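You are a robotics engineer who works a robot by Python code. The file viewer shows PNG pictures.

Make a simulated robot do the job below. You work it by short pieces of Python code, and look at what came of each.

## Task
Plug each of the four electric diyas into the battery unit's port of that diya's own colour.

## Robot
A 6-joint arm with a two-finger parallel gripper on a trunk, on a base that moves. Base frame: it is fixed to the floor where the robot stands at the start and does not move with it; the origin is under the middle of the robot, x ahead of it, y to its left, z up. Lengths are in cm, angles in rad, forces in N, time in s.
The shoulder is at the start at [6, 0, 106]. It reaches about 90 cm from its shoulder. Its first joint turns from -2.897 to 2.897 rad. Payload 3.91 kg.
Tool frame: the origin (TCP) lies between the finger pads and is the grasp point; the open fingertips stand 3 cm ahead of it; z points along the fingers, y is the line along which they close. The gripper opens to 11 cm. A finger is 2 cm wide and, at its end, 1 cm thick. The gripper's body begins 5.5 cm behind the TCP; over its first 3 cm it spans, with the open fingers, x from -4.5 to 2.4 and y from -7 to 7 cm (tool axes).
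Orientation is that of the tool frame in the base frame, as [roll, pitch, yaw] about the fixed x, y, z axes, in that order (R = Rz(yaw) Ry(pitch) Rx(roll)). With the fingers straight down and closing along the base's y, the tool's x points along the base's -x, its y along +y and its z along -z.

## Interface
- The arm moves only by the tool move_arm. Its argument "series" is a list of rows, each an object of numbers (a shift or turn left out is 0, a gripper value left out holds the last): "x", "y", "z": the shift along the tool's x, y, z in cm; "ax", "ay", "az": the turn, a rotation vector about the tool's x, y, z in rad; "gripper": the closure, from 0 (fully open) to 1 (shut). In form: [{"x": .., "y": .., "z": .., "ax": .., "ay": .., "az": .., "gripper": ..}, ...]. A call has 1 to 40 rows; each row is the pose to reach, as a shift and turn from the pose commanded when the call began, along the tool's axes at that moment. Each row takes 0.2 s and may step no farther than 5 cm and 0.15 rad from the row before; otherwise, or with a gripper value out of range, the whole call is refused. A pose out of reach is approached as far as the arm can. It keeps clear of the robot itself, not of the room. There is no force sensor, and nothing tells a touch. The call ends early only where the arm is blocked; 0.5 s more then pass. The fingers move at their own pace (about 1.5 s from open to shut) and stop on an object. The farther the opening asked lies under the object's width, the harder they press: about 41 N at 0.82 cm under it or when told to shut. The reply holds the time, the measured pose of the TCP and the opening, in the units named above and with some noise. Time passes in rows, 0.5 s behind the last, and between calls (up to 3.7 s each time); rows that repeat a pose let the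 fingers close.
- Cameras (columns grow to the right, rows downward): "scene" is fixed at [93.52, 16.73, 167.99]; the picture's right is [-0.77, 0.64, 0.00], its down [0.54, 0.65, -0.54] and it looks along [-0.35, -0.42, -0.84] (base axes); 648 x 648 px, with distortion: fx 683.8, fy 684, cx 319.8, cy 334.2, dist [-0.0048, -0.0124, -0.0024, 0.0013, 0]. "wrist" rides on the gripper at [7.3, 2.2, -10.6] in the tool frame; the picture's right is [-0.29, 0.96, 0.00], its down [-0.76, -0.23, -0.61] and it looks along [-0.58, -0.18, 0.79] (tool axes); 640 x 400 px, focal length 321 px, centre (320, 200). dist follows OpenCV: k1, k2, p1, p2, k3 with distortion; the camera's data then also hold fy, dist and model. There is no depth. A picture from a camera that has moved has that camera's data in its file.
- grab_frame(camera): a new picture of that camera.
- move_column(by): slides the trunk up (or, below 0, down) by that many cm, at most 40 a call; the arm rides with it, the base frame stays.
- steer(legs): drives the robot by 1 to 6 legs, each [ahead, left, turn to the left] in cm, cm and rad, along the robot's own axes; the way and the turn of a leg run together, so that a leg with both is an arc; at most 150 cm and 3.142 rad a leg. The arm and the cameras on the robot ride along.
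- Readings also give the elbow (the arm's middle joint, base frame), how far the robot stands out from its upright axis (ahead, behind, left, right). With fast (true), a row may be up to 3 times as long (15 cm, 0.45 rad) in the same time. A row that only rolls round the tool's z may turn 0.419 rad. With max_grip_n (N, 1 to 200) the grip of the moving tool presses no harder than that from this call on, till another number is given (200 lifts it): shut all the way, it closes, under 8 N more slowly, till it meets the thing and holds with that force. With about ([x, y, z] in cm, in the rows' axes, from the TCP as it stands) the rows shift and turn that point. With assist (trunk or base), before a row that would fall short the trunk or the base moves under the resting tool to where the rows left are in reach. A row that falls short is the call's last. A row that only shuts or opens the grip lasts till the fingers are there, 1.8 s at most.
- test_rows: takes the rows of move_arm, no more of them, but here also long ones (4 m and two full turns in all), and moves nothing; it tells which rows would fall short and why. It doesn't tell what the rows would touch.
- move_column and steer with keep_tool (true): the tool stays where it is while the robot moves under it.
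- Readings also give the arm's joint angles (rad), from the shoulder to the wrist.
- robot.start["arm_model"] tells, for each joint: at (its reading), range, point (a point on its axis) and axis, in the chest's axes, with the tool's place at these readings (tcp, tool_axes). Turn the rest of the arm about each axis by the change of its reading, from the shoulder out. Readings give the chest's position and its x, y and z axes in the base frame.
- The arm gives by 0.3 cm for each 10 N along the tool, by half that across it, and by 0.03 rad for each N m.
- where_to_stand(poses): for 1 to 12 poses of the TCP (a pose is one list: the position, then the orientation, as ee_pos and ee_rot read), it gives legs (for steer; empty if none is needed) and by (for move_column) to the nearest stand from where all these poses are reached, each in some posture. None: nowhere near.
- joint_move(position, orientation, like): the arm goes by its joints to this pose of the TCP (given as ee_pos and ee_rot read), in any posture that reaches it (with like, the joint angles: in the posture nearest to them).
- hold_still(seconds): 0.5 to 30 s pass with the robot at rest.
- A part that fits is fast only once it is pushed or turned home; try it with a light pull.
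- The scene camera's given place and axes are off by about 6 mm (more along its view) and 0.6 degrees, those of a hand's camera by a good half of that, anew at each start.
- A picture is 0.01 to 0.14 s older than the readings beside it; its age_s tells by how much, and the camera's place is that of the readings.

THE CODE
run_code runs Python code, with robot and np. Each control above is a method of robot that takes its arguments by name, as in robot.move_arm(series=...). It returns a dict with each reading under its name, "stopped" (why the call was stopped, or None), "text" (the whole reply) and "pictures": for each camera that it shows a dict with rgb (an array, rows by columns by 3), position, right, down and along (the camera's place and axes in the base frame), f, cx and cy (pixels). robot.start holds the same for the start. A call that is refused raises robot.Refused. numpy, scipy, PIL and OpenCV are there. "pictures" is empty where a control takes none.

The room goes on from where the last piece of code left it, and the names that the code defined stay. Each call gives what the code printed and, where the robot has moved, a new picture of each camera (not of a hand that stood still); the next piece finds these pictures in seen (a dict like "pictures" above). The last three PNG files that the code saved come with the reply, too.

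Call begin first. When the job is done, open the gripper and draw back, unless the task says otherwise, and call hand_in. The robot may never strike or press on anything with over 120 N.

Request:
begin()

```text
The code runs in /workdir/runs/start0.
time: 0.0
ee_pos: [28.83, -27.38, 111.88]
ee_rot: [-3.14, 0.0, 3.141]
width: 11.0
joint angles: [0.878, 0.176, 0.0, 1.607, 0.0, 1.358, -0.878]
elbow: [8.28, -2.77, 142.36]
trunk travel left (down, up): [-50.0, 9.0]
robot x, y, heading: [0.11, 0.16, 0.004]
stands out: [34.2, 29.6, 29.6, 34.4]
chest position: [0.08, 0.05, 106.04]
chest axes: [[1.0, 0.0, -0.0001], [0.0, 1.0, 0.0], [0.0001, 0.0, 1.0]]
at 0 s; pictures: scene, wrist
```

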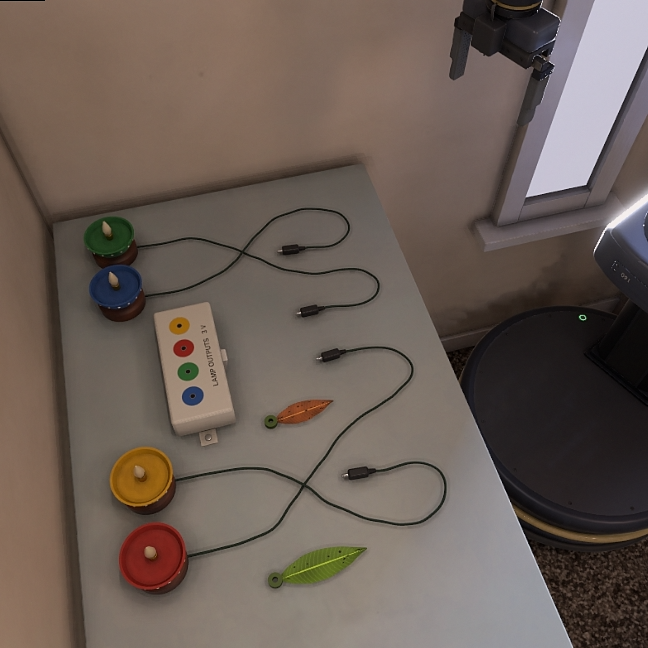

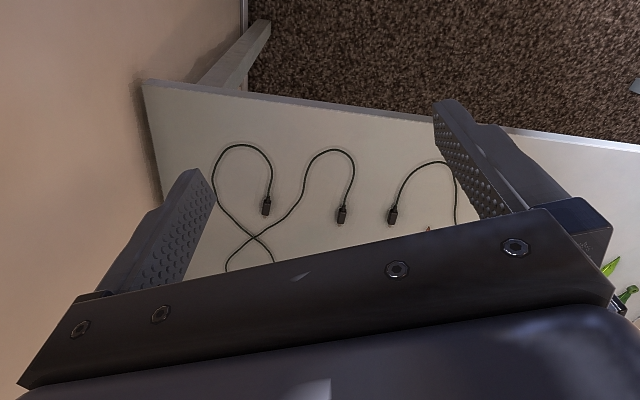

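```python
import numpy as np, cv2
from PIL import Image
print({k:v for k,v in robot.start.items() if k not in ('pictures','text')})
for c,p in robot.start['pictures'].items():
    print(c,{k:v for k,v in p.items() if k!='rgb'})
s=robot.start['pictures']['scene']['rgb']
Image.fromarray(s[180:630,50:500]).resize((1350,1350),Image.LANCZOS).save('a.png')
```

```text
{'stopped': None, 'time': 0.0, 'ee_pos': [28.83, -27.38, 111.88], 'ee_rot': [-3.14, 0.0, 3.141], 'width': 11.0, 'joint angles': [0.878, 0.176, 0.0, 1.607, 0.0, 1.358, -0.878], 'elbow': [8.28, -2.77, 142.36], 'trunk travel left (down, up)': [-50.0, 9.0], 'robot x, y, heading': [0.11, 0.16, 0.004], 'stands out': [34.2, 29.6, 29.6, 34.4], 'chest position': [0.08, 0.05, 106.04], 'chest axes': [[1.0, 0.0, -0.0001], [0.0, 1.0, 0.0], [0.0001, 0.0, 1.0]], 'arm_model': {'at': [0.87755, 0.1768, 0.0, 1.60762, 0.0, 1.35717, -0.87755], 'range': [[-2.86234, 2.86234], [-1.46608, 2.05949], [0.0, 0.0], [0.03491, 2.6529], [-2.86234, 2.86234], [-2.00713, 2.00713], [-3.00197, 3.00197]], 'point': [[5.99, 0.0, -16.55], [5.99, 0.0, 0.02], [7.21, -1.47, 10.77], [8.19, -2.65, 36.38], [14.5, -10.24, 31.17], [28.77, -27.42, 26.33], [28.77, -27.42, 19.33]], 'axis': [[0.0001, 0.0, -1.0], [0.7692, 0.639, 0.0001], [0.0, 0.0, 0.0], [0.7692, 0.639, 0.0001], [0.6245, -0.7517, -0.2119], [0.7692, 0.639, 0.0], [0.0001, -0.0001, -1.0]], 'slides': [False, False, False, False, False, False, False], 'tcp': [28.77, -27.42, 5.83], 'tool_axes': [[-1.0, 0.0001, -0.0001], [0.0001, 1.0, -0.0001], [0.0001, -0.0001, -1.0]]}}
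scene {'position': array([ 93.52,  16.73, 167.99]), 'right': array([-0.7694,  0.6388,  0.    ]), 'down': array([ 0.5371,  0.647 , -0.5412]), 'along': array([-0.3457, -0.4164, -0.8409]), 'f': 683.8, 'cx': 319.8, 'cy': 334.2, 'fy': 684.0, 'dist': array([-0.0048, -0.0124, -0.0024,  0.0013,  0.    ]), 'model': 'radial', 'age_s': 0.081}
wrist {'position': array([ 21.52, -25.32, 122.34]), 'right': array([2.918e-01, 9.564e-01, 8.000e-04]), 'down': array([ 0.7596, -0.2323,  0.6075]), 'along': array([ 0.5812, -0.1766, -0.7944]), 'f': 320.9, 'cx': 320.0, 'cy': 200.0, 'age_s': 0.095}
at 0 s; pictures: a.png
```

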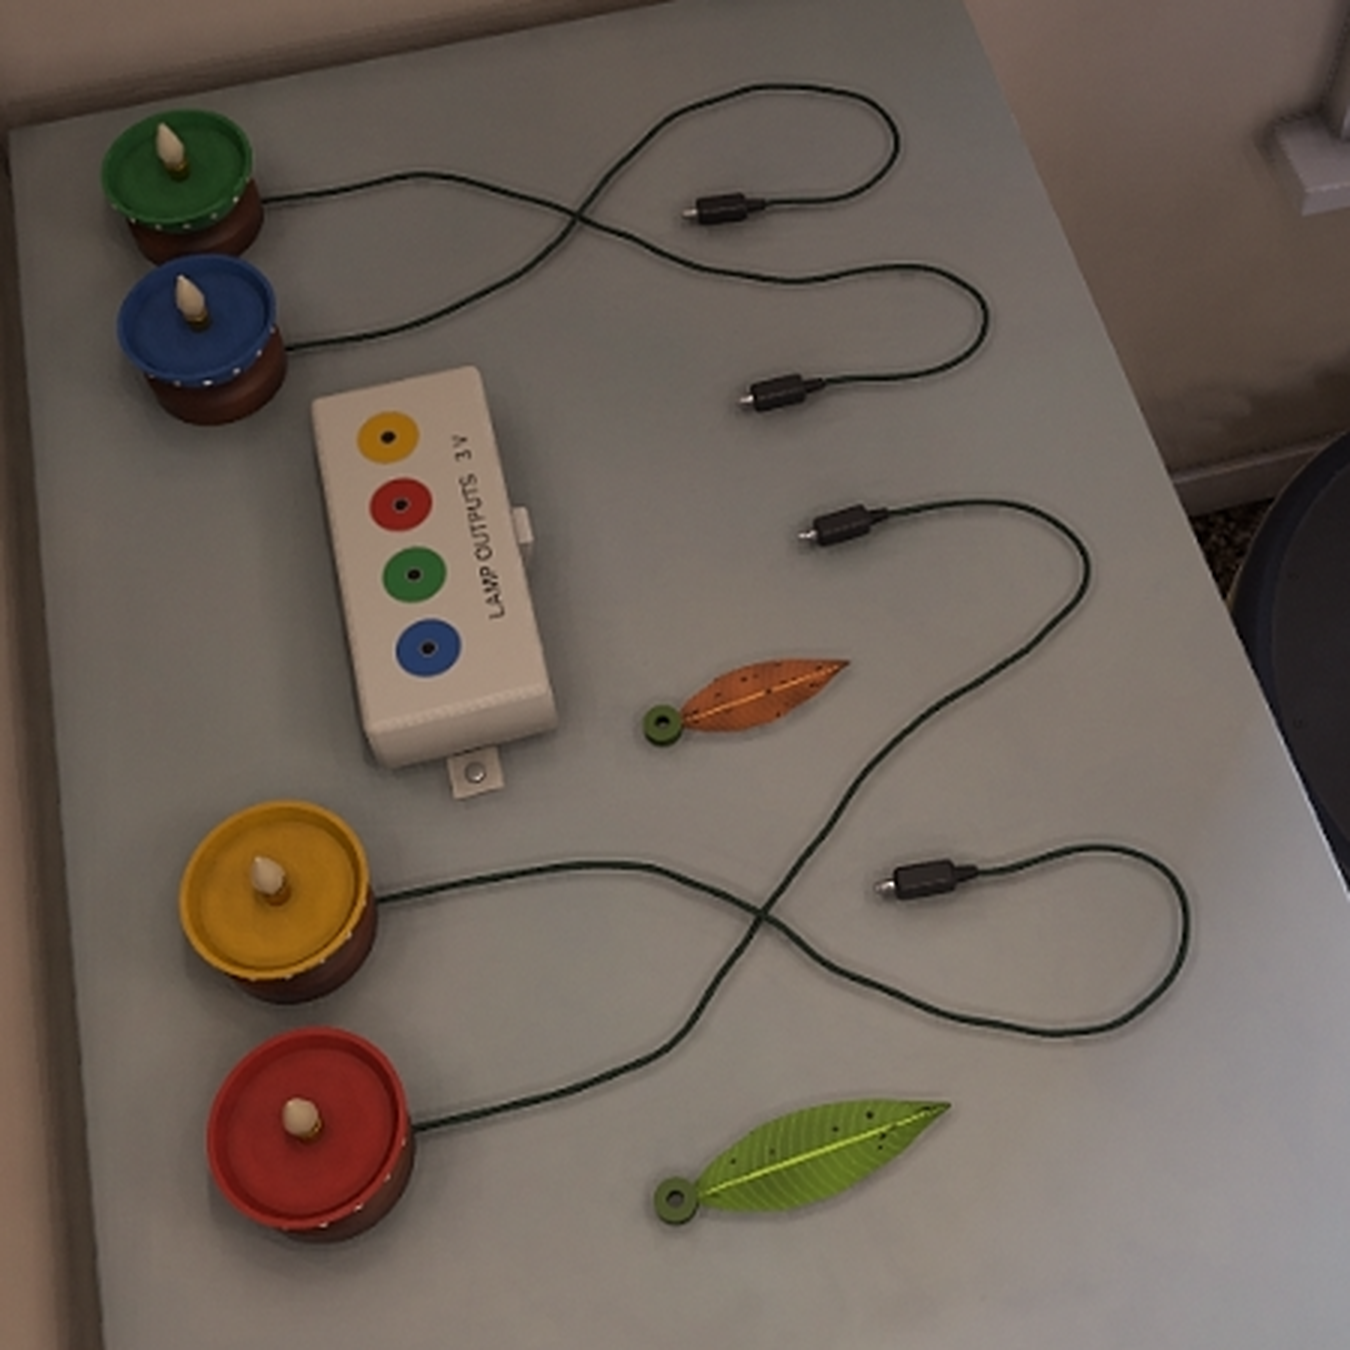

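```python
from scipy.spatial.transform import Rotation as Rot
from scipy.optimize import least_squares
np.set_printoptions(precision=3,suppress=True)
def ray(p,uv):
    u,v=uv
    if 'dist' in p:
        K=np.array([[p['f'],0,p['cx']],[0,p['fy'],p['cy']],[0,0,1]])
        x,y=cv2.undistortPoints(np.array([[[u,v]]],float),K,np.array(p['dist']))[0,0]
    else:
        x,y=(u-p['cx'])/p['f'],(v-p['cy'])/p['f']
    d=x*np.array(p['right'])+y*np.array(p['down'])+np.array(p['along'])
    return np.array(p['position'],float),d/np.linalg.norm(d)
def proj(p,X):
    X=np.atleast_2d(X)-p['position']
    c=np.stack([X@p['right'],X@p['down'],X@p['along']],1)
    if 'dist' in p:
        K=np.array([[p['f'],0,p['cx']],[0,p['fy'],p['cy']],[0,0,1]])
        r=cv2.projectPoints(c,np.zeros(3),np.zeros(3),K,np.array(p['dist']))[0][:,0]
    else:
        r=np.stack([p['cx']+p['f']*c[:,0]/c[:,2],p['cy']+p['f']*c[:,1]/c[:,2]],1)
    return r[0] if len(r)==1 else r
def onz(p,uv,z):
    o,d=ray(p,uv); return o+d*(z-o[2])/d[2]
def tri(obs):
    A=np.zeros((3,3));b=np.zeros(3);rs=[ray(p,uv) for p,uv in obs]
    for o,d in rs:
        M=np.eye(3)-np.outer(d,d);A+=M;b+=M@o
    X=np.linalg.solve(A,b)
    return X,[round(float(np.linalg.norm(np.cross(X-o,d))),3) for o,d in rs]
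S0=robot.start['pictures']['scene'];W0=robot.start['pictures']['wrist']
for a,b in [((289,250),(266,207)),((307,311),(342,215)),((330,355),(392,216)),((243,251),(253,237)),((364,164),(141,79))]:
    print(tri([(S0,a),(W0,b)]))
def crop(p,box,sc,name,gain=1.0):
    x0,y0,x1,y1=box
    im=np.clip(p['rgb'][y0:y1,x0:x1].astype(float)*gain,0,255).astype(np.uint8)
    Image.fromarray(im).resize(((x1-x0)*sc,(y1-y0)*sc),Image.BICUBIC).save(name)
crop(W0,(200,130,480,290),5,'a.png',1.5)
```

```text
(array([ 50.788, -43.246,  80.315]), [0.47, 0.47])
(array([ 56.287, -31.68 ,  80.268]), [0.355, 0.355])
(array([ 58.812, -23.39 ,  80.373]), [0.538, 0.538])
(array([ 56.651, -48.211,  80.092]), [0.541, 0.541])
(array([ 26.996, -51.078,  79.237]), [0.386, 0.386])
at 0 s; pictures: a.png
```

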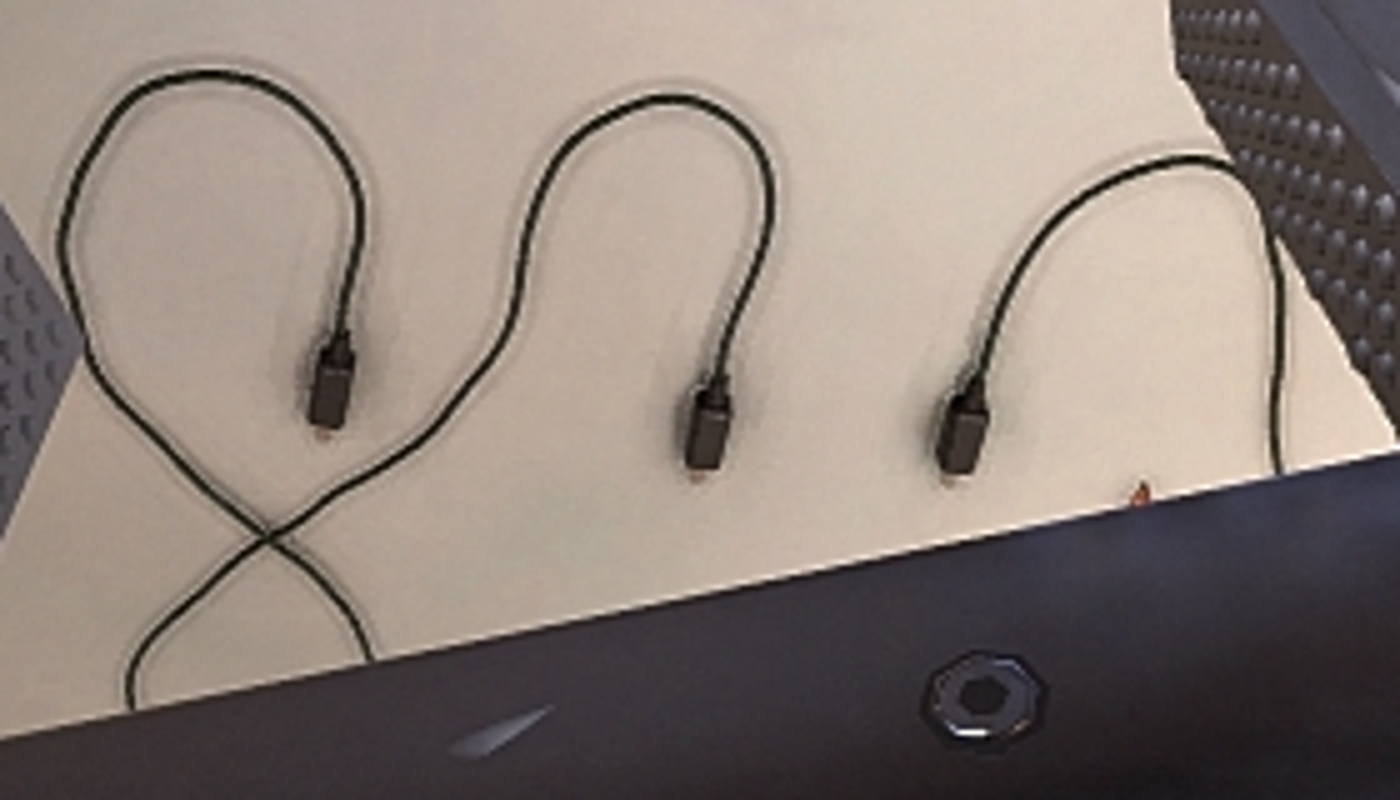

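```python
ZT=79.7
for n,uv,z in [('corner near',(364,164),ZT),('corner far',(53,222),ZT),('edge near',(570,645),ZT),('edge far',(87,645),ZT),
  ('Y',(179.3,325.7),83.2),('R',(183.3,348.2),83.2),('G',(187.8,371.5),83.2),('B',(192.6,396),83.2),
  ('dG',(109,236),84),('dB',(116,286),84),('dY',(142,476),84),('dR',(152,556),84),
  ('p1tip',(278,251),80.3),('p1end',(305,248),80.3),('p2tip',(296,314),80.3),('p2end',(325,307.5),80.3),('p3tip',(316.5,359),80.3),('p3end',(346,351.5),80.3),('p4tip',(342,476),80.3),('p4end',(376,471),80.3)]:
    print(n,onz(S0,uv,z))
def topview(p,z,name,xr=(20,110),yr=(-80,20),s=12,gain=1.4):
    xs=np.arange(xr[1],xr[0],-1/s);ys=np.arange(yr[1],yr[0],-1/s)
    X,Y=np.meshgrid(xs,ys,indexing='ij')
    uv=proj(p,np.stack([X.ravel(),Y.ravel(),np.full(X.size,z)],1)).reshape(X.shape+(2,)).astype(np.float32)
    im=cv2.remap(p['rgb'],uv[...,0],uv[...,1],cv2.INTER_CUBIC)
    im=np.clip(im*gain,0,255).astype(np.uint8).copy()
    for x in range(int(np.ceil(xr[0]/10)*10),int(xr[1])+1,10):
        r=int((xr[1]-x)*s);cv2.line(im,(0,r),(im.shape[1],r),(0,255,255),1);cv2.putText(im,'x%d'%x,(2,r-2),0,0.5,(0,255,255))
    for y in range(int(np.ceil(yr[0]/10)*10),int(yr[1])+1,10):
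        c=int((yr[1]-y)*s);cv2.line(im,(c,0),(c,im.shape[0]),(0,255,255),1);cv2.putText(im,'y%d'%y,(c+2,14),0,0.5,(0,255,255))
    Image.fromarray(im).save(name)
topview(S0,ZT,'a.png')
```

```text
corner near [ 27.439 -50.25   79.7  ]
corner far [ 77.924 -73.901  79.7  ]
edge near [62.487 25.968 79.7  ]
edge far [106.827 -10.777  79.7  ]
Y [ 73.794 -39.757  83.2  ]
R [ 75.519 -36.086  83.2  ]
G [ 77.193 -32.409  83.2  ]
B [ 78.873 -28.7    83.2  ]
dG [ 73.139 -60.998  84.   ]
dB [ 77.427 -51.537  84.   ]
dY [ 90.587 -22.764  84.   ]
dR [ 95.078 -13.247  84.   ]
p1tip [ 52.346 -43.693  80.3  ]
p1end [ 48.506 -41.337  80.3  ]
p2tip [ 57.933 -31.928  80.3  ]
p2end [ 53.674 -29.993  80.3  ]
p3tip [ 60.656 -23.625  80.3  ]
p3end [ 56.417 -21.806  80.3  ]
p4tip [69.683 -7.308 80.3  ]
p4end [65.682 -4.911 80.3  ]
at 0 s; pictures: a.png
```

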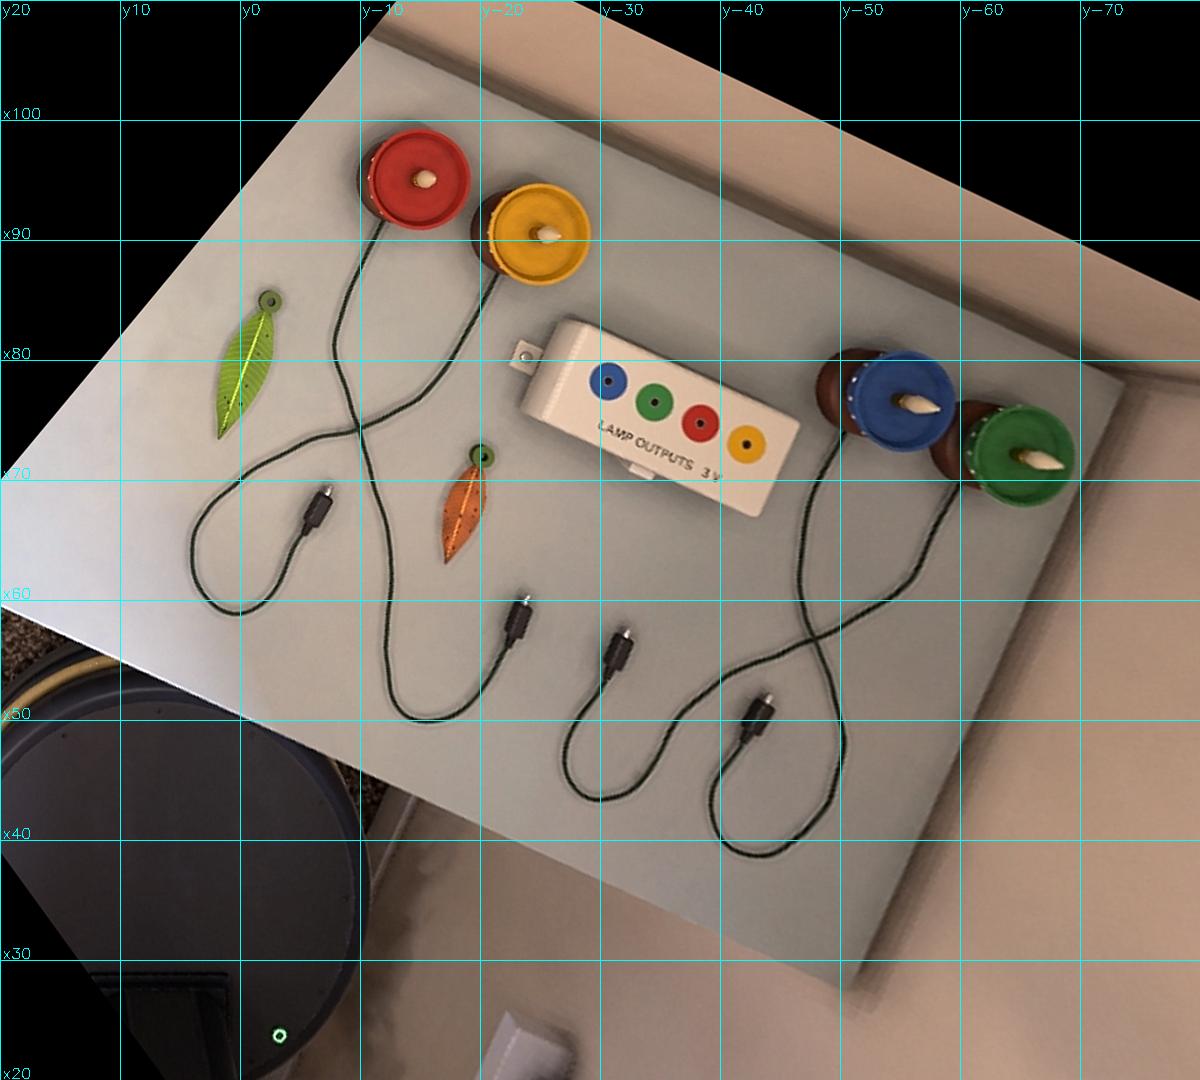

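```python
TH=-0.431
U=np.array([np.cos(TH),np.sin(TH),0]);V=np.array([-np.sin(TH),np.cos(TH),0]);Z=np.array([0,0,1.])
TB=np.stack([U,V,Z],1)
def B(u,v=None,z=None): return TB@(np.array([u,v,z],float) if v is not None else np.array(u,float))
def T(X): return np.array(X)@TB
AM=robot.start['arm_model']
def fk(q):
    R=np.eye(3);t=np.zeros(3);pts=[]
    for i in range(7):
        a=np.array(AM['axis'][i]);p=np.array(AM['point'][i])
        pts.append(R@p+t)
        if np.linalg.norm(a)<0.5: continue
        Ri=Rot.from_rotvec(a/np.linalg.norm(a)*(q[i]-AM['at'][i])).as_matrix()
        t=t+R@(p-Ri@p);R=R@Ri
    return R@np.array(AM['tcp'])+t,R@np.array(AM['tool_axes']).T,pts
LO=np.array([r[0] for r in AM['range']]);HI=np.array([r[1] for r in AM['range']])
def ik(P,R,q0,chest,head,bounded=False):
    Rc=Rot.from_euler('z',head).as_matrix();Pl=Rc.T@(P-chest);Rl=Rc.T@R
    def f(x):
        q=np.insert(x,2,0);p,r,_=fk(q)
        return np.r_[p-Pl,20*Rot.from_matrix(r@Rl.T).as_rotvec()]
    s=least_squares(f,np.delete(q0,2))
    q=np.insert(s.x,2,0)
    return q,np.linalg.norm(s.fun)
def toolR(yaw,tilt,top):
    # fingers lean forward (along table yaw) by tilt from straight down; top: camera on upper side
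    h=np.array([np.cos(TH+yaw),np.sin(TH+yaw),0])
    z=h*np.sin(tilt)-Z*np.cos(tilt); x=h*np.cos(tilt)+Z*np.sin(tilt)
    if not top: x=-x
    return np.stack([x,np.cross(z,x),z],1)
plugs={'B':(63.9,-17.3,-0.12),'G':(63.8,-4.7,0.0),'R':(62.7,3.9,0.03),'Y':(64,22.7,-0.1)}
ports={'Y':(83.6,-5.3),'R':(83.6,-1.2),'G':(83.6,2.8),'B':(83.6,6.9)}
for base in [(0,0),(6,0),(6,12),(6,20)]:
  for cz in [106,114]:
    print('base',base,cz)
    ch=B(base[0],base[1],cz)
    for k,(u,v,y) in plugs.items():
        R=toolR(y,np.radians(50),True);P=B(u,v,80.6)-2.6*R[:,2]
        q,e=ik(P,R,np.array([0,0.5,0,1.7,0,-0.3,3.1]),ch,TH)
        R2=toolR(0,np.radians(40),False);P2=B(*ports[k],86)-2.6*R2[:,2]
        q2,e2=ik(P2,R2,np.array([0,0.8,0,1.0,0,0.6,0]),ch,TH)
        print(k,q.round(2),round(e,2),q2.round(2),round(e2,2))
```

```text
base (0, 0) 106
B [ 0.36  1.05  0.    1.6  -0.47 -0.42  3.42] 0.0 [-0.11  1.26  0.    0.73 -0.16  0.46  0.23] 0.0
G [ 0.12  1.03  0.    1.7  -0.2  -0.46  3.25] 0.0 [-0.04  1.25  0.    0.76 -0.07  0.44  0.09] 0.0
R [-0.09  1.02  0.    1.74  0.09 -0.49  3.1 ] 0.0 [ 0.02  1.25  0.    0.76  0.03  0.44 -0.04] 0.0
Y [-0.54  1.1   0.    1.45  1.25 -0.51  2.39] 0.0 [ 0.08  1.25  0.    0.74  0.12  0.45 -0.18] 0.0
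base (0, 0) 114
B [ 0.36  1.26  0.    1.51 -0.37 -0.52  3.31] 0.0 [-0.11  1.41  0.    0.68 -0.2   0.36  0.27] 0.0
G [ 0.12  1.25  0.    1.6  -0.16 -0.58  3.2 ] 0.0 [-0.04  1.4   0.    0.7  -0.08  0.34  0.11] 0.0
R [-0.09  1.24  0.    1.64  0.07 -0.61  3.12] 0.0 [ 0.02  1.4   0.    0.71  0.04  0.34 -0.05] 0.0
Y [-0.54  1.3   0.    1.36  1.08 -0.55  2.58] 0.0 [ 0.08  1.4   0.    0.69  0.16  0.36 -0.21] 0.0
base (6, 0) 106
B [ 0.42  1.    0.    1.8  -0.44 -0.55  3.33] 0.0 [-0.12  1.1   0.    1.07 -0.28  0.29  0.36] 0.0
G [ 0.14  0.98  0.    1.9  -0.18 -0.61  3.2 ] 0.0 [-0.05  1.09  0.    1.08 -0.12  0.27  0.15] 0.0
R [-0.1   0.98  0.    1.94  0.09 -0.64  3.11] 0.0 [ 0.02  1.09  0.    1.09  0.05  0.26 -0.07] 0.0
Y [-0.62  1.05  0.    1.64  1.14 -0.59  2.59] 0.0 [ 0.09  1.1   0.    1.08  0.22  0.28 -0.28] 0.0
base (6, 0) 114
B [ 0.42  1.23  0.    1.69 -0.37 -0.67  3.24] 0.0 [-0.12  1.26  0.    1.02 -0.45  0.18  0.54] 0.0
G [ 0.14  1.23  0.    1.79 -0.15 -0.75  3.17] 0.0 [-0.05  1.25  0.    1.04 -0.21  0.15  0.25] 0.0
R [-0.1   1.23  0.    1.83  0.08 -0.78  3.13] 0.0 [ 0.02  1.25  0.    1.04  0.09  0.15 -0.11] 0.0
Y [-0.62  1.26  0.    1.54  1.   -0.64  2.76] 0.0 [ 0.09  1.26  0.    1.03  0.37  0.17 -0.44] 0.0
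base (6, 12) 106
B [ 0.67  1.06  0.    1.58 -0.99 -0.5   3.69] 0.0 [ 0.09  1.1   0.    1.08  0.21  0.28 -0.27] 0.0
G [ 0.46  1.01  0.    1.78 -0.67 -0.57  3.43] 0.0 [ 0.16  1.11  0.    1.05  0.35  0.31 -0.46] 0.0
R [ 0.26  0.98  0.    1.91 -0.37 -0.63  3.26] 0.0 [ 0.23  1.13  0.    1.01  0.44  0.35 -0.6 ] 0.0
Y [-0.35  1.    0.    1.83  0.63 -0.6   2.9 ] 0.0 [ 0.3   1.15  0.    0.96  0.5   0.4  -0.7 ] 0.0
base (6, 12) 114
B [ 0.67  1.27  0.    1.48 -0.84 -0.57  3.52] 0.0 [ 0.09  1.26  0.    1.03  0.36  0.17 -0.42] 0.0
G [ 0.46  1.23  0.    1.68 -0.57 -0.67  3.3 ] 0.0 [ 0.16  1.27  0.    1.01  0.54  0.2  -0.65] 0.0
R [ 0.26  1.23  0.    1.8  -0.32 -0.76  3.19] 0.0 [ 0.23  1.28  0.    0.97  0.63  0.25 -0.79] 0.0
Y [-0.35  1.23  0.    1.73  0.54 -0.71  3.02] 0.0 [ 0.3   1.31  0.    0.91  0.66  0.31 -0.87] 0.0
base (6, 20) 106
B [ 0.8   1.13  0.    1.38 -1.37 -0.51  4.  ] 0.0 [ 0.23  1.13  0.    1.01  0.44  0.35 -0.59] 0.0
G [ 0.63  1.04  0.    1.64 -1.03 -0.55  3.66] 0.0 [ 0.29  1.15  0.    0.96  0.5   0.4  -0.7 ] 0.0
R [ 0.47  1.    0.    1.81 -0.7  -0.6   3.42] 0.0 [ 0.36  1.18  0.    0.89  0.53  0.46 -0.77] 0.0
Y [-0.13  0.99  0.    1.89  0.31 -0.61  3.04] 0.0 [ 0.42  1.23  0.    0.8   0.55  0.53 -0.81] 0.0
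base (6, 20) 114
B [ 0.8   1.32  0.    1.28 -1.2  -0.54  3.81] 0.0 [ 0.23  1.28  0.    0.97  0.63  0.25 -0.79] 0.0
G [ 0.63  1.26  0.    1.54 -0.88 -0.62  3.49] 0.0 [ 0.29  1.31  0.    0.91  0.66  0.31 -0.87] 0.0
R [ 0.47  1.23  0.    1.71 -0.6  -0.7   3.29] 0.0 [ 0.36  1.34  0.    0.84  0.67  0.37 -0.91] 0.0
Y [-0.13  1.23  0.    1.78  0.26 -0.74  3.1 ] 0.0 [ 0.42  1.38  0.    0.75  0.65  0.45 -0.93] 0.0
at 0 s; pictures: none, as the robot has not moved
```

```python
def RM(e): return Rot.from_euler('xyz',e).as_matrix()
def EU(R): return Rot.from_matrix(R).as_euler('xyz')
st={'P':np.array([28.85,-27.37,111.87]),'R':np.diag([-1.,1,-1]),'g':0.0,'last':robot.start}
def rep(r):
    st['last']=r
    P=np.array(r['ee_pos']);R=RM(r['ee_rot'])
    print('t',r['time'],'stop',r['stopped'],'T',T(P).round(2),'dP',T(P-st['P']).round(2),'dR',T(Rot.from_matrix(R@st['R'].T).as_rotvec()).round(3),'w',r['width'],'q',r['joint angles'])
def mkrows(wps,step=4.0,astep=0.12,P0=None,R0=None):
    P0=st['P'] if P0 is None else P0;R0=st['R'] if R0 is None else R0
    rows=[];Pp,Rp=P0,R0
    for P,R in wps:
        rv=Rot.from_matrix(Rp.T@R).as_rotvec()
        n=max(1,int(np.ceil(max(np.linalg.norm(P-Pp)/step,np.linalg.norm(rv)/astep))))
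        for i in range(1,n+1):
            Pi=Pp+(P-Pp)*i/n;Ri=Rp@Rot.from_rotvec(rv*i/n).as_matrix()
            rows.append((Pi,Ri))
        Pp,Rp=P,R
    return rows
def torow(P,R,P0,R0):
    d=R0.T@(P-P0);a=Rot.from_matrix(R0.T@R).as_rotvec()
    return dict(x=float(d[0]),y=float(d[1]),z=float(d[2]),ax=float(a[0]),ay=float(a[1]),az=float(a[2]))
def path(wps,step=3.0,astep=0.1,g=None,**kw):
    ps=mkrows(wps,step,astep)
    while ps:
        n=0
        while n<min(40,len(ps)) and np.linalg.norm(Rot.from_matrix(st['R'].T@ps[n][1]).as_rotvec())<2.6: n+=1
        ch,ps=ps[:n],ps[n:]
        rows=[torow(P,R,st['P'],st['R']) for P,R in ch]
        if g is not None:
            for r in rows: r['gripper']=float(g)
            st['g']=g
        r=robot.move_arm(series=rows,**kw)
        st['P'],st['R']=ch[-1]
        rep(r)
        if r['stopped']:
            print(r['text']);st['P']=np.array(r['ee_pos']);st['R']=RM(r['ee_rot']);return r
    return r
def go(P,R=None,**kw): return path([(np.array(P,float),st['R'] if R is None else R)],**kw)
def grip(g,n=1,**kw):
    r=robot.move_arm(series=[{'gripper':float(g)}]*n,**kw);st['g']=g;rep(r);return r
def test(wps):
    ps=mkrows(wps,15,0.4)
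    print(robot.test_rows(series=[torow(P,R,st['P'],st['R']) for P,R in ps])['text'])
r=go(B(58,0,104),toolR(0,0,False))
print(r['text']);print(r.keys())
for i in range(4):
    g=robot.grab_frame(camera='wrist');print(g.keys() if i==0 else '',g.get('ee_pos'),g.get('ee_rot'),g['pictures']['wrist']['position'],g['pictures']['wrist']['along'])
```

```text
t 2.9 stop None T [ 57.92  -0.07 103.99] dP [-0.08 -0.07 -0.01] dR [ 0.003  0.003 -0.001] w 11.0 q [0.48, 0.686, 0.0, 1.145, 0.003, 1.312, -0.049]
time: 2.9
ee_pos: [52.6, -24.26, 103.99]
ee_rot: [3.139, -0.003, 2.71]
width: 11.0
joint angles: [0.48, 0.686, 0.0, 1.145, 0.003, 1.312, -0.049]
elbow: [24.5, -9.6, 135.97]
joints allow a turn about the tool's z of: [2.967, -2.967]
trunk travel left (down, up): [-50.0, 9.0]
robot x, y, heading: [0.11, 0.16, 0.004]
stands out: [57.8, 29.6, 29.6, 31.0]
chest position: [0.07, -0.14, 105.97]
chest axes: [[1.0, 0.0, -0.0008], [0.0, 1.0, 0.0001], [0.0008, -0.0001, 1.0]]
dict_keys(['stopped', 'text', 'time', 'ee_pos', 'ee_rot', 'width', 'joint angles', 'elbow', "joints allow a turn about the tool's z of", 'trunk travel left (down, up)', 'robot x, y, heading', 'stands out', 'chest position', 'chest axes', 'pictures'])
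dict_keys(['stopped', 'text', 'taken', 'pictures']) None None [ 46.92 -19.38 114.63] [ 0.453 -0.401 -0.796]
 None None [ 46.92 -19.38 114.63] [ 0.453 -0.401 -0.796]
 None None [ 46.92 -19.38 114.63] [ 0.453 -0.401 -0.796]
 None None [ 46.92 -19.38 114.63] [ 0.453 -0.401 -0.796]
at 3 s; pictures: scene, wrist
```

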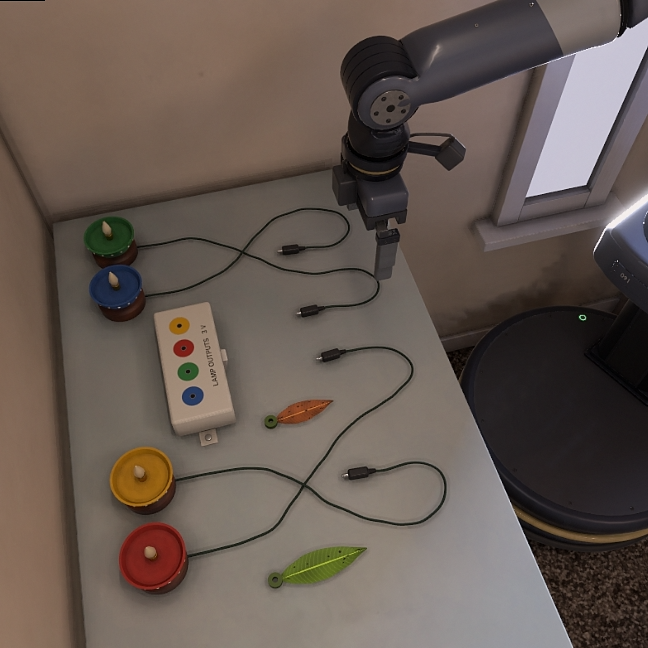

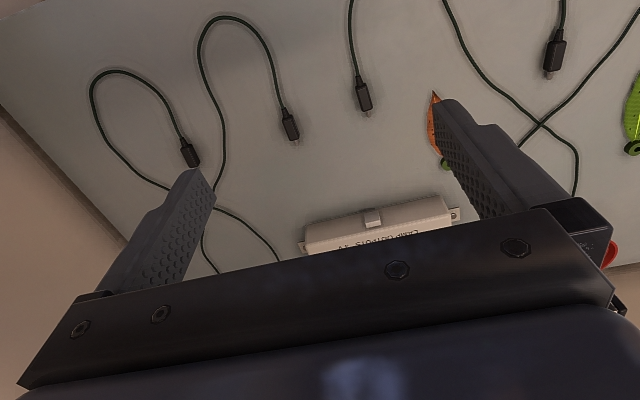

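```python
views=[]
def snap(tag=''):
    r=robot.hold_still(seconds=0.5)
    p=robot.grab_frame(camera='wrist')['pictures']['wrist']
    p=dict(p);p['P']=np.array(r['ee_pos']);p['R']=RM(r['ee_rot']);p['Pc']=st['P'].copy();p['Rc']=st['R'].copy();p['w']=r['width'];p['tag']=tag;p['q']=r['joint angles']
    views.append(p);return p
f0=snap('open')
grip(0.5);f1=snap('half')
grip(0.8);f2=snap('0.8')
grip(1.0);f3=snap('shut')
for p in (f0,f1,f2,f3): print(p['w'],p['P'],p['position'],p['R'].T@(p['position']-p['P']),p['R'].T@p['along'],p['R'].T@p['right'])
im=np.vstack([np.hstack([f0['rgb'],f1['rgb']]),np.hstack([f2['rgb'],f3['rgb']])])
Image.fromarray(np.clip(im*1.5,0,255).astype(np.uint8)).save('a.png')
crop(f2,(230,80,420,270),6,'b.png',1.8)
grip(0.0)
go(B(76,0,102),toolR(0,0.1,False));v1=snap()
crop(v1,(0,0,640,300),2,'c.png',1.3)
```

```text
t 4.6 stop None T [ 57.86  -0.05 104.02] dP [-0.14 -0.05  0.02] dR [ 0.001 -0.    -0.002] w 5.54 q [0.48, 0.682, 0.0, 1.15, 0.002, 1.309, -0.047]
t 5.9 stop None T [ 57.92  -0.08 104.  ] dP [-0.08 -0.08  0.  ] dR [-0.001  0.001 -0.002] w 2.25 q [0.48, 0.684, 0.0, 1.147, 0.002, 1.311, -0.047]
t 7.2 stop None T [ 57.91  -0.03 104.04] dP [-0.09 -0.03  0.04] dR [-0.001  0.001 -0.002] w 0.0 q [0.478, 0.684, 0.0, 1.147, 0.0, 1.311, -0.047]
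11.0 [ 52.59 -24.27 103.99] [ 46.91 -19.39 114.63] [  7.232   2.084 -10.613] [-0.582 -0.176  0.794] [-0.291  0.957 -0.001]
5.54 [ 52.56 -24.22 104.02] [ 46.94 -19.08 114.55] [  7.257   2.317 -10.529] [-0.581 -0.178  0.794] [-0.292  0.956  0.001]
2.25 [ 52.59 -24.27 104.  ] [ 46.99 -19.12 114.53] [  7.254   2.322 -10.524] [-0.581 -0.177  0.795] [-0.292  0.956  0.   ]
0.0 [ 52.6  -24.22 104.04] [ 46.87 -19.2  114.59] [  7.317   2.149 -10.544] [-0.58  -0.176  0.796] [-0.291  0.957 -0.001]
t 9.5 stop None T [ 57.93  -0.04 104.04] dP [-0.07 -0.04  0.04] dR [-0.005 -0.002 -0.002] w 11.0 q [0.478, 0.682, 0.0, 1.15, -0.002, 1.306, -0.044]
t 11.4 stop None T [ 75.49  -0.06 101.91] dP [-0.51 -0.06 -0.09] dR [-0.003  0.003 -0.001] w 11.0 q [0.468, 1.321, 0.0, 0.028, 0.0, 1.696, -0.035]
at 12 s; pictures: scene, wrist, a.png, b.png, c.png
```

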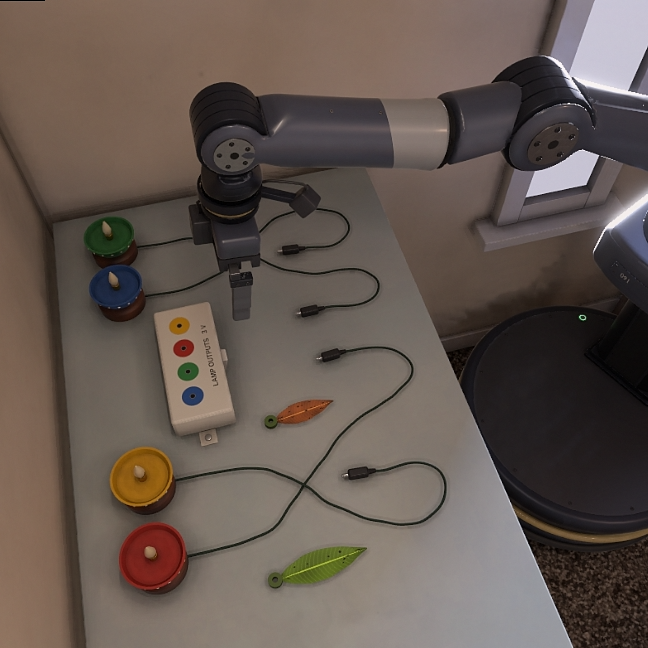

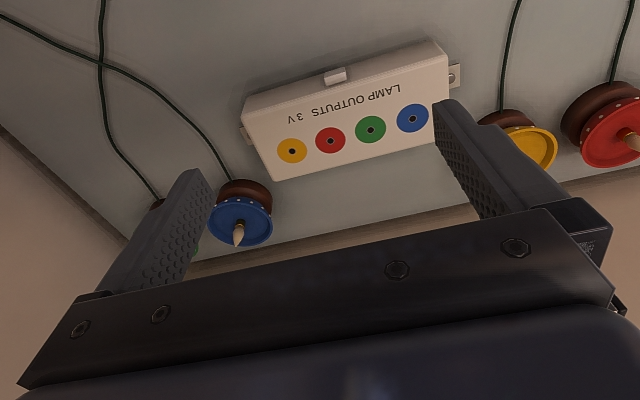

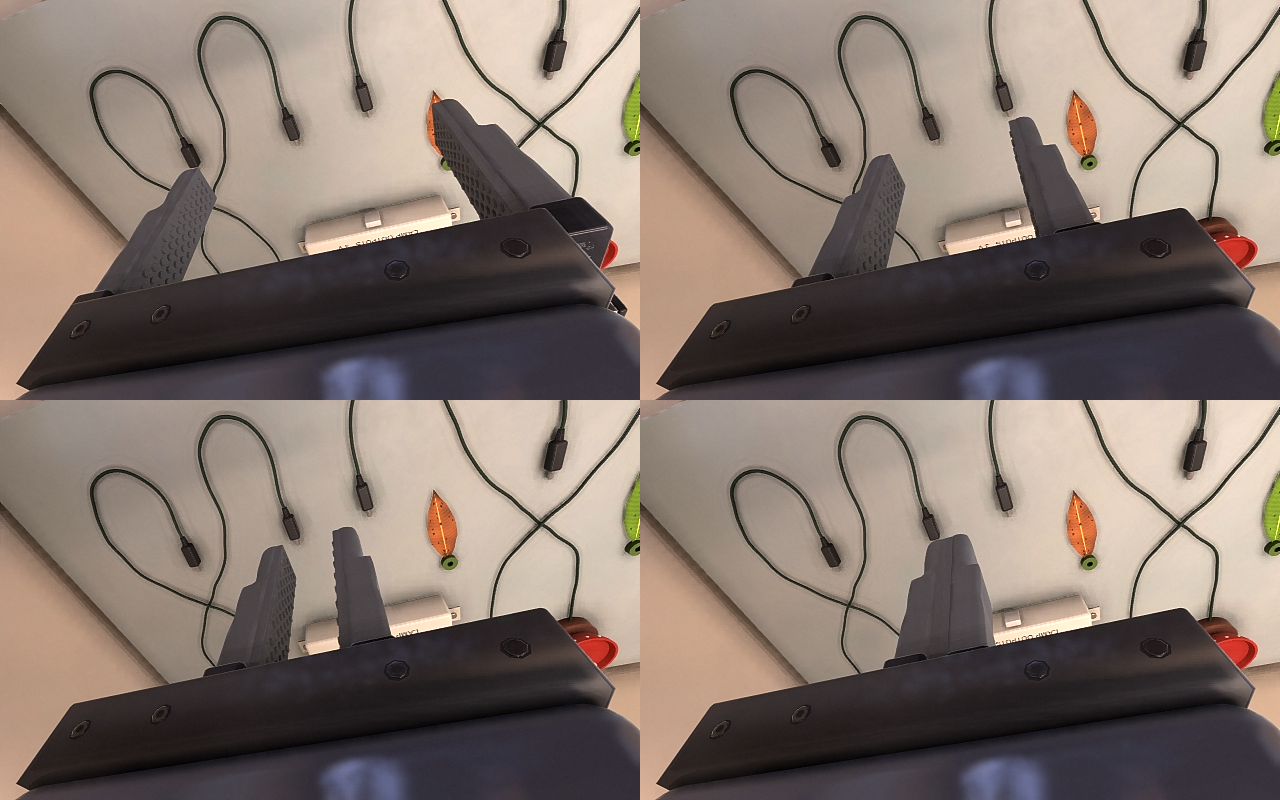

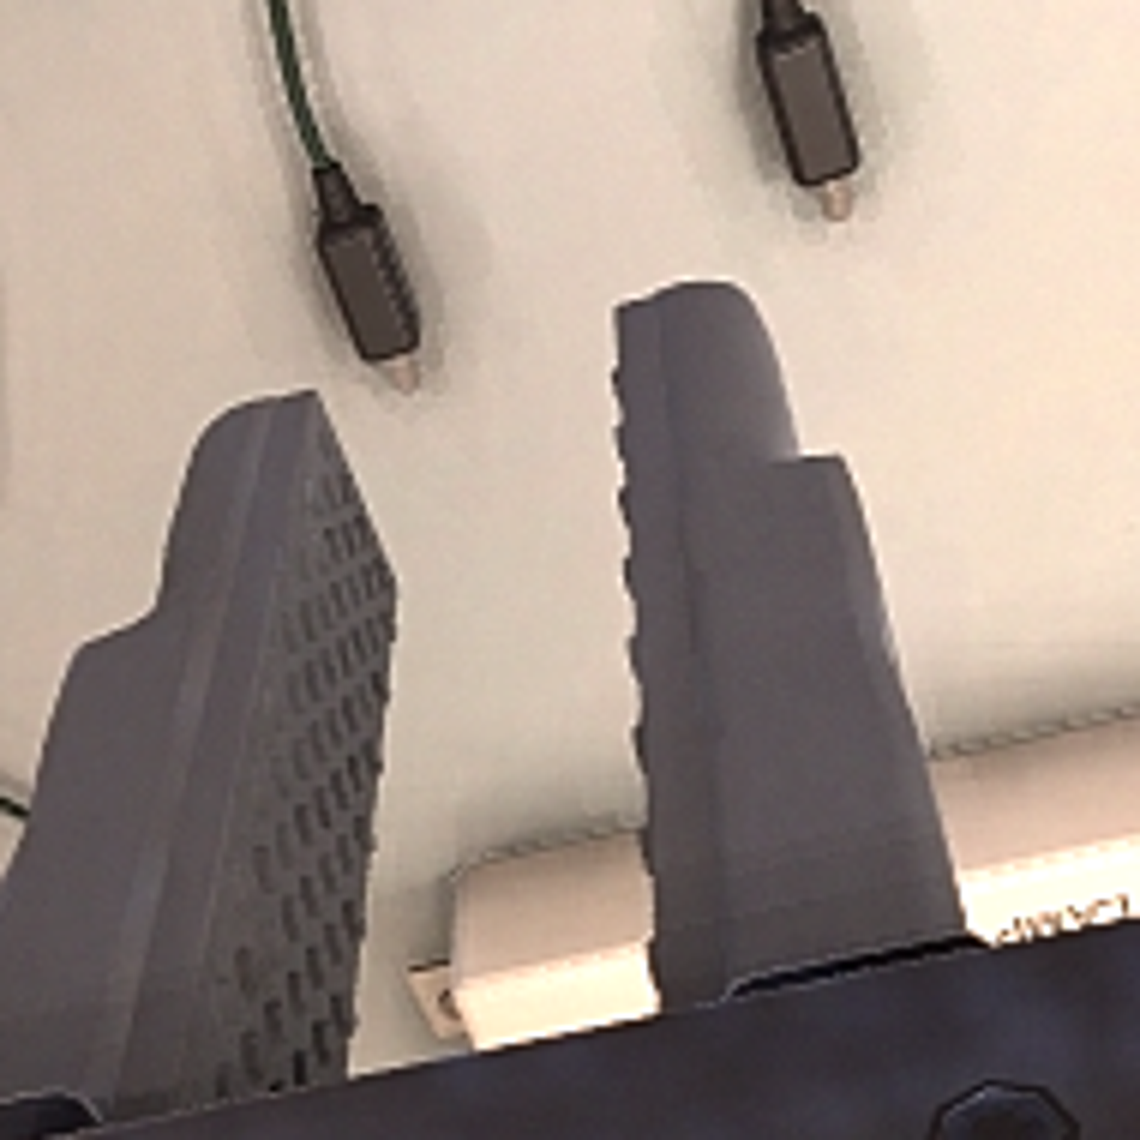

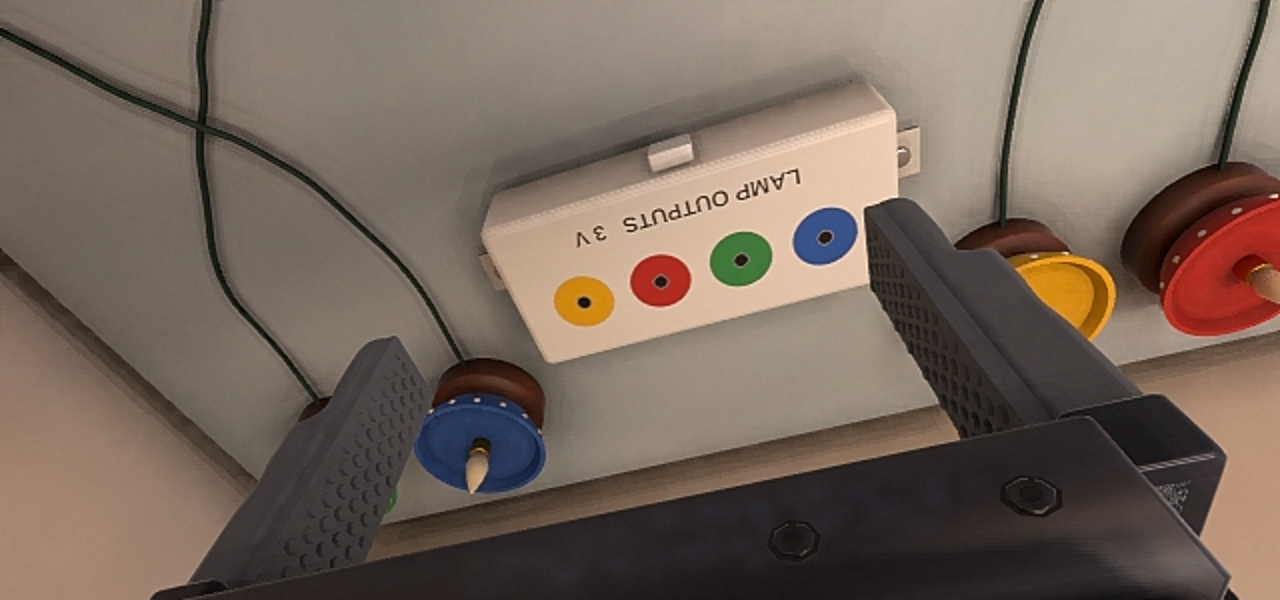

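```python
def snap(tag='',n=4):
    rs=[robot.hold_still(seconds=0.5) for i in range(n)]
    p=dict(robot.grab_frame(camera='wrist')['pictures']['wrist'])
    p['P']=np.mean([r['ee_pos'] for r in rs],0);p['R']=Rot.from_euler('xyz',[r['ee_rot'] for r in rs]).mean().as_matrix()
    p['Ps']=np.array([r['ee_pos'] for r in rs])
    p['Pc']=st['P'].copy();p['Rc']=st['R'].copy();p['w']=np.mean([r['width'] for r in rs]);p['tag']=tag;p['q']=np.mean([r['joint angles'] for r in rs],0)
    st['last']=rs[-1]
    views.append(p);return p
cal=[]
go(B(72,0,100),toolR(0,0.5,False));p=snap();cal.append(p)
print(T(p['Ps']),T(p['Pc']))
```

```text
t 13.3 stop None T [ 71.32  -0.24 100.05] dP [-0.68 -0.24  0.05] dR [ 0.003  0.004 -0.004] w 11.0 q [0.48, 0.853, 0.0, 1.061, 0.035, 0.731, -0.065]
[[ 71.343  -0.236 100.05 ]
 [ 71.352  -0.232 100.05 ]
 [ 71.352  -0.232 100.05 ]
 [ 71.352  -0.232 100.05 ]] [ 72.   0. 100.]
at 15 s; pictures: scene, wrist
```

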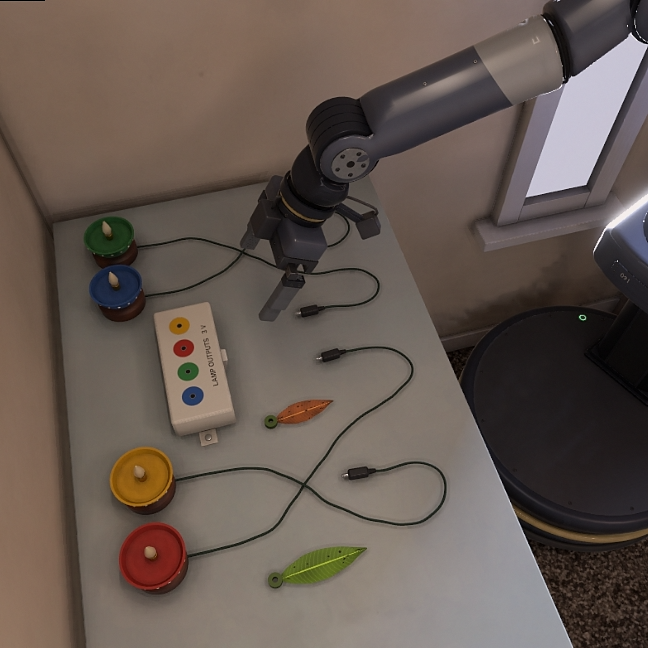

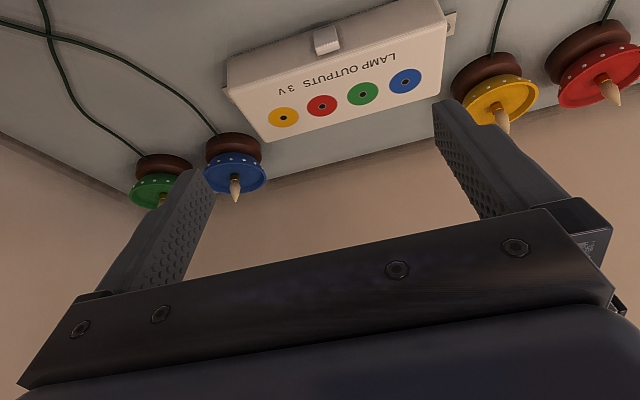

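```python
def sync():
    r=st['last'];st['P']=np.array(r['ee_pos']);st['R']=RM(r['ee_rot'])
sync()
_snap=snap
def snap(tag='',n=1): return _snap(tag,n)
def rollR(R,a): return R@Rot.from_rotvec([0,0,a]).as_matrix()
poses=[(B(78,0,92),toolR(0,0.7,False)),
(B(79,1,89.5),toolR(0,0.7,False)),
(B(78,3,91),toolR(0.3,0.55,False)),
(B(78,-2,91),toolR(-0.3,0.55,False)),
(B(78,0,92),toolR(0,0.25,False)),
(B(79,0,95),rollR(toolR(0,0.45,False),0.8)),
(B(80,0,95),rollR(toolR(0,0.45,False),1.6)),
(B(80,0,95),rollR(toolR(0,0.6,False),2.5)),
(B(79,0,97),rollR(toolR(0,0.45,False),0.0)),
(B(79,0,95),rollR(toolR(0,0.45,False),-0.8)),
(B(80,0,95),rollR(toolR(0,0.45,False),-1.6)),
(B(80,0,95),rollR(toolR(0,0.6,False),-2.5)),
]
for P,R in poses[:5]:
    go(P,R);cal.append(snap())
def sheet(ps,name,gain=1.3):
    ims=[p['rgb'] for p in ps]
    if len(ims)%2: ims.append(ims[0]*0)
    Image.fromarray(np.clip(np.vstack([np.hstack(ims[i:i+2]) for i in range(0,len(ims),2)])*gain,0,255).astype(np.uint8)).save(name)
sheet(cal,'a.png')
```

```text
t 16.6 stop None T [77.86  0.11 91.79] dP [-0.14  0.11 -0.21] dR [-0.003 -0.002  0.004] w 11.0 q [0.473, 1.08, 0.0, 0.97, 0.073, 0.389, -0.105]
t 17.7 stop None T [79.    1.24 89.34] dP [-0.    0.24 -0.16] dR [-0.003 -0.002  0.002] w 11.0 q [0.454, 1.148, 0.0, 0.916, 0.042, 0.374, -0.061]
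t 19.4 stop None T [77.76  3.3  90.72] dP [-0.24  0.3  -0.28] dR [-0.009 -0.005  0.007] w 11.0 q [0.471, 1.145, 0.0, 0.81, 0.278, 0.677, -0.522]
t 21.5 stop None T [77.85 -1.87 91.01] dP [-0.15  0.13  0.01] dR [-0.003 -0.002  0.004] w 11.0 q [0.452, 1.145, 0.0, 0.806, -0.234, 0.667, 0.419]
t 23.4 stop None T [77.74  0.12 91.88] dP [-0.26  0.12 -0.12] dR [0.001 0.001 0.004] w 11.0 q [0.468, 1.292, 0.0, 0.398, 0.01, 1.201, -0.042]
at 24 s; pictures: scene, wrist, a.png
```

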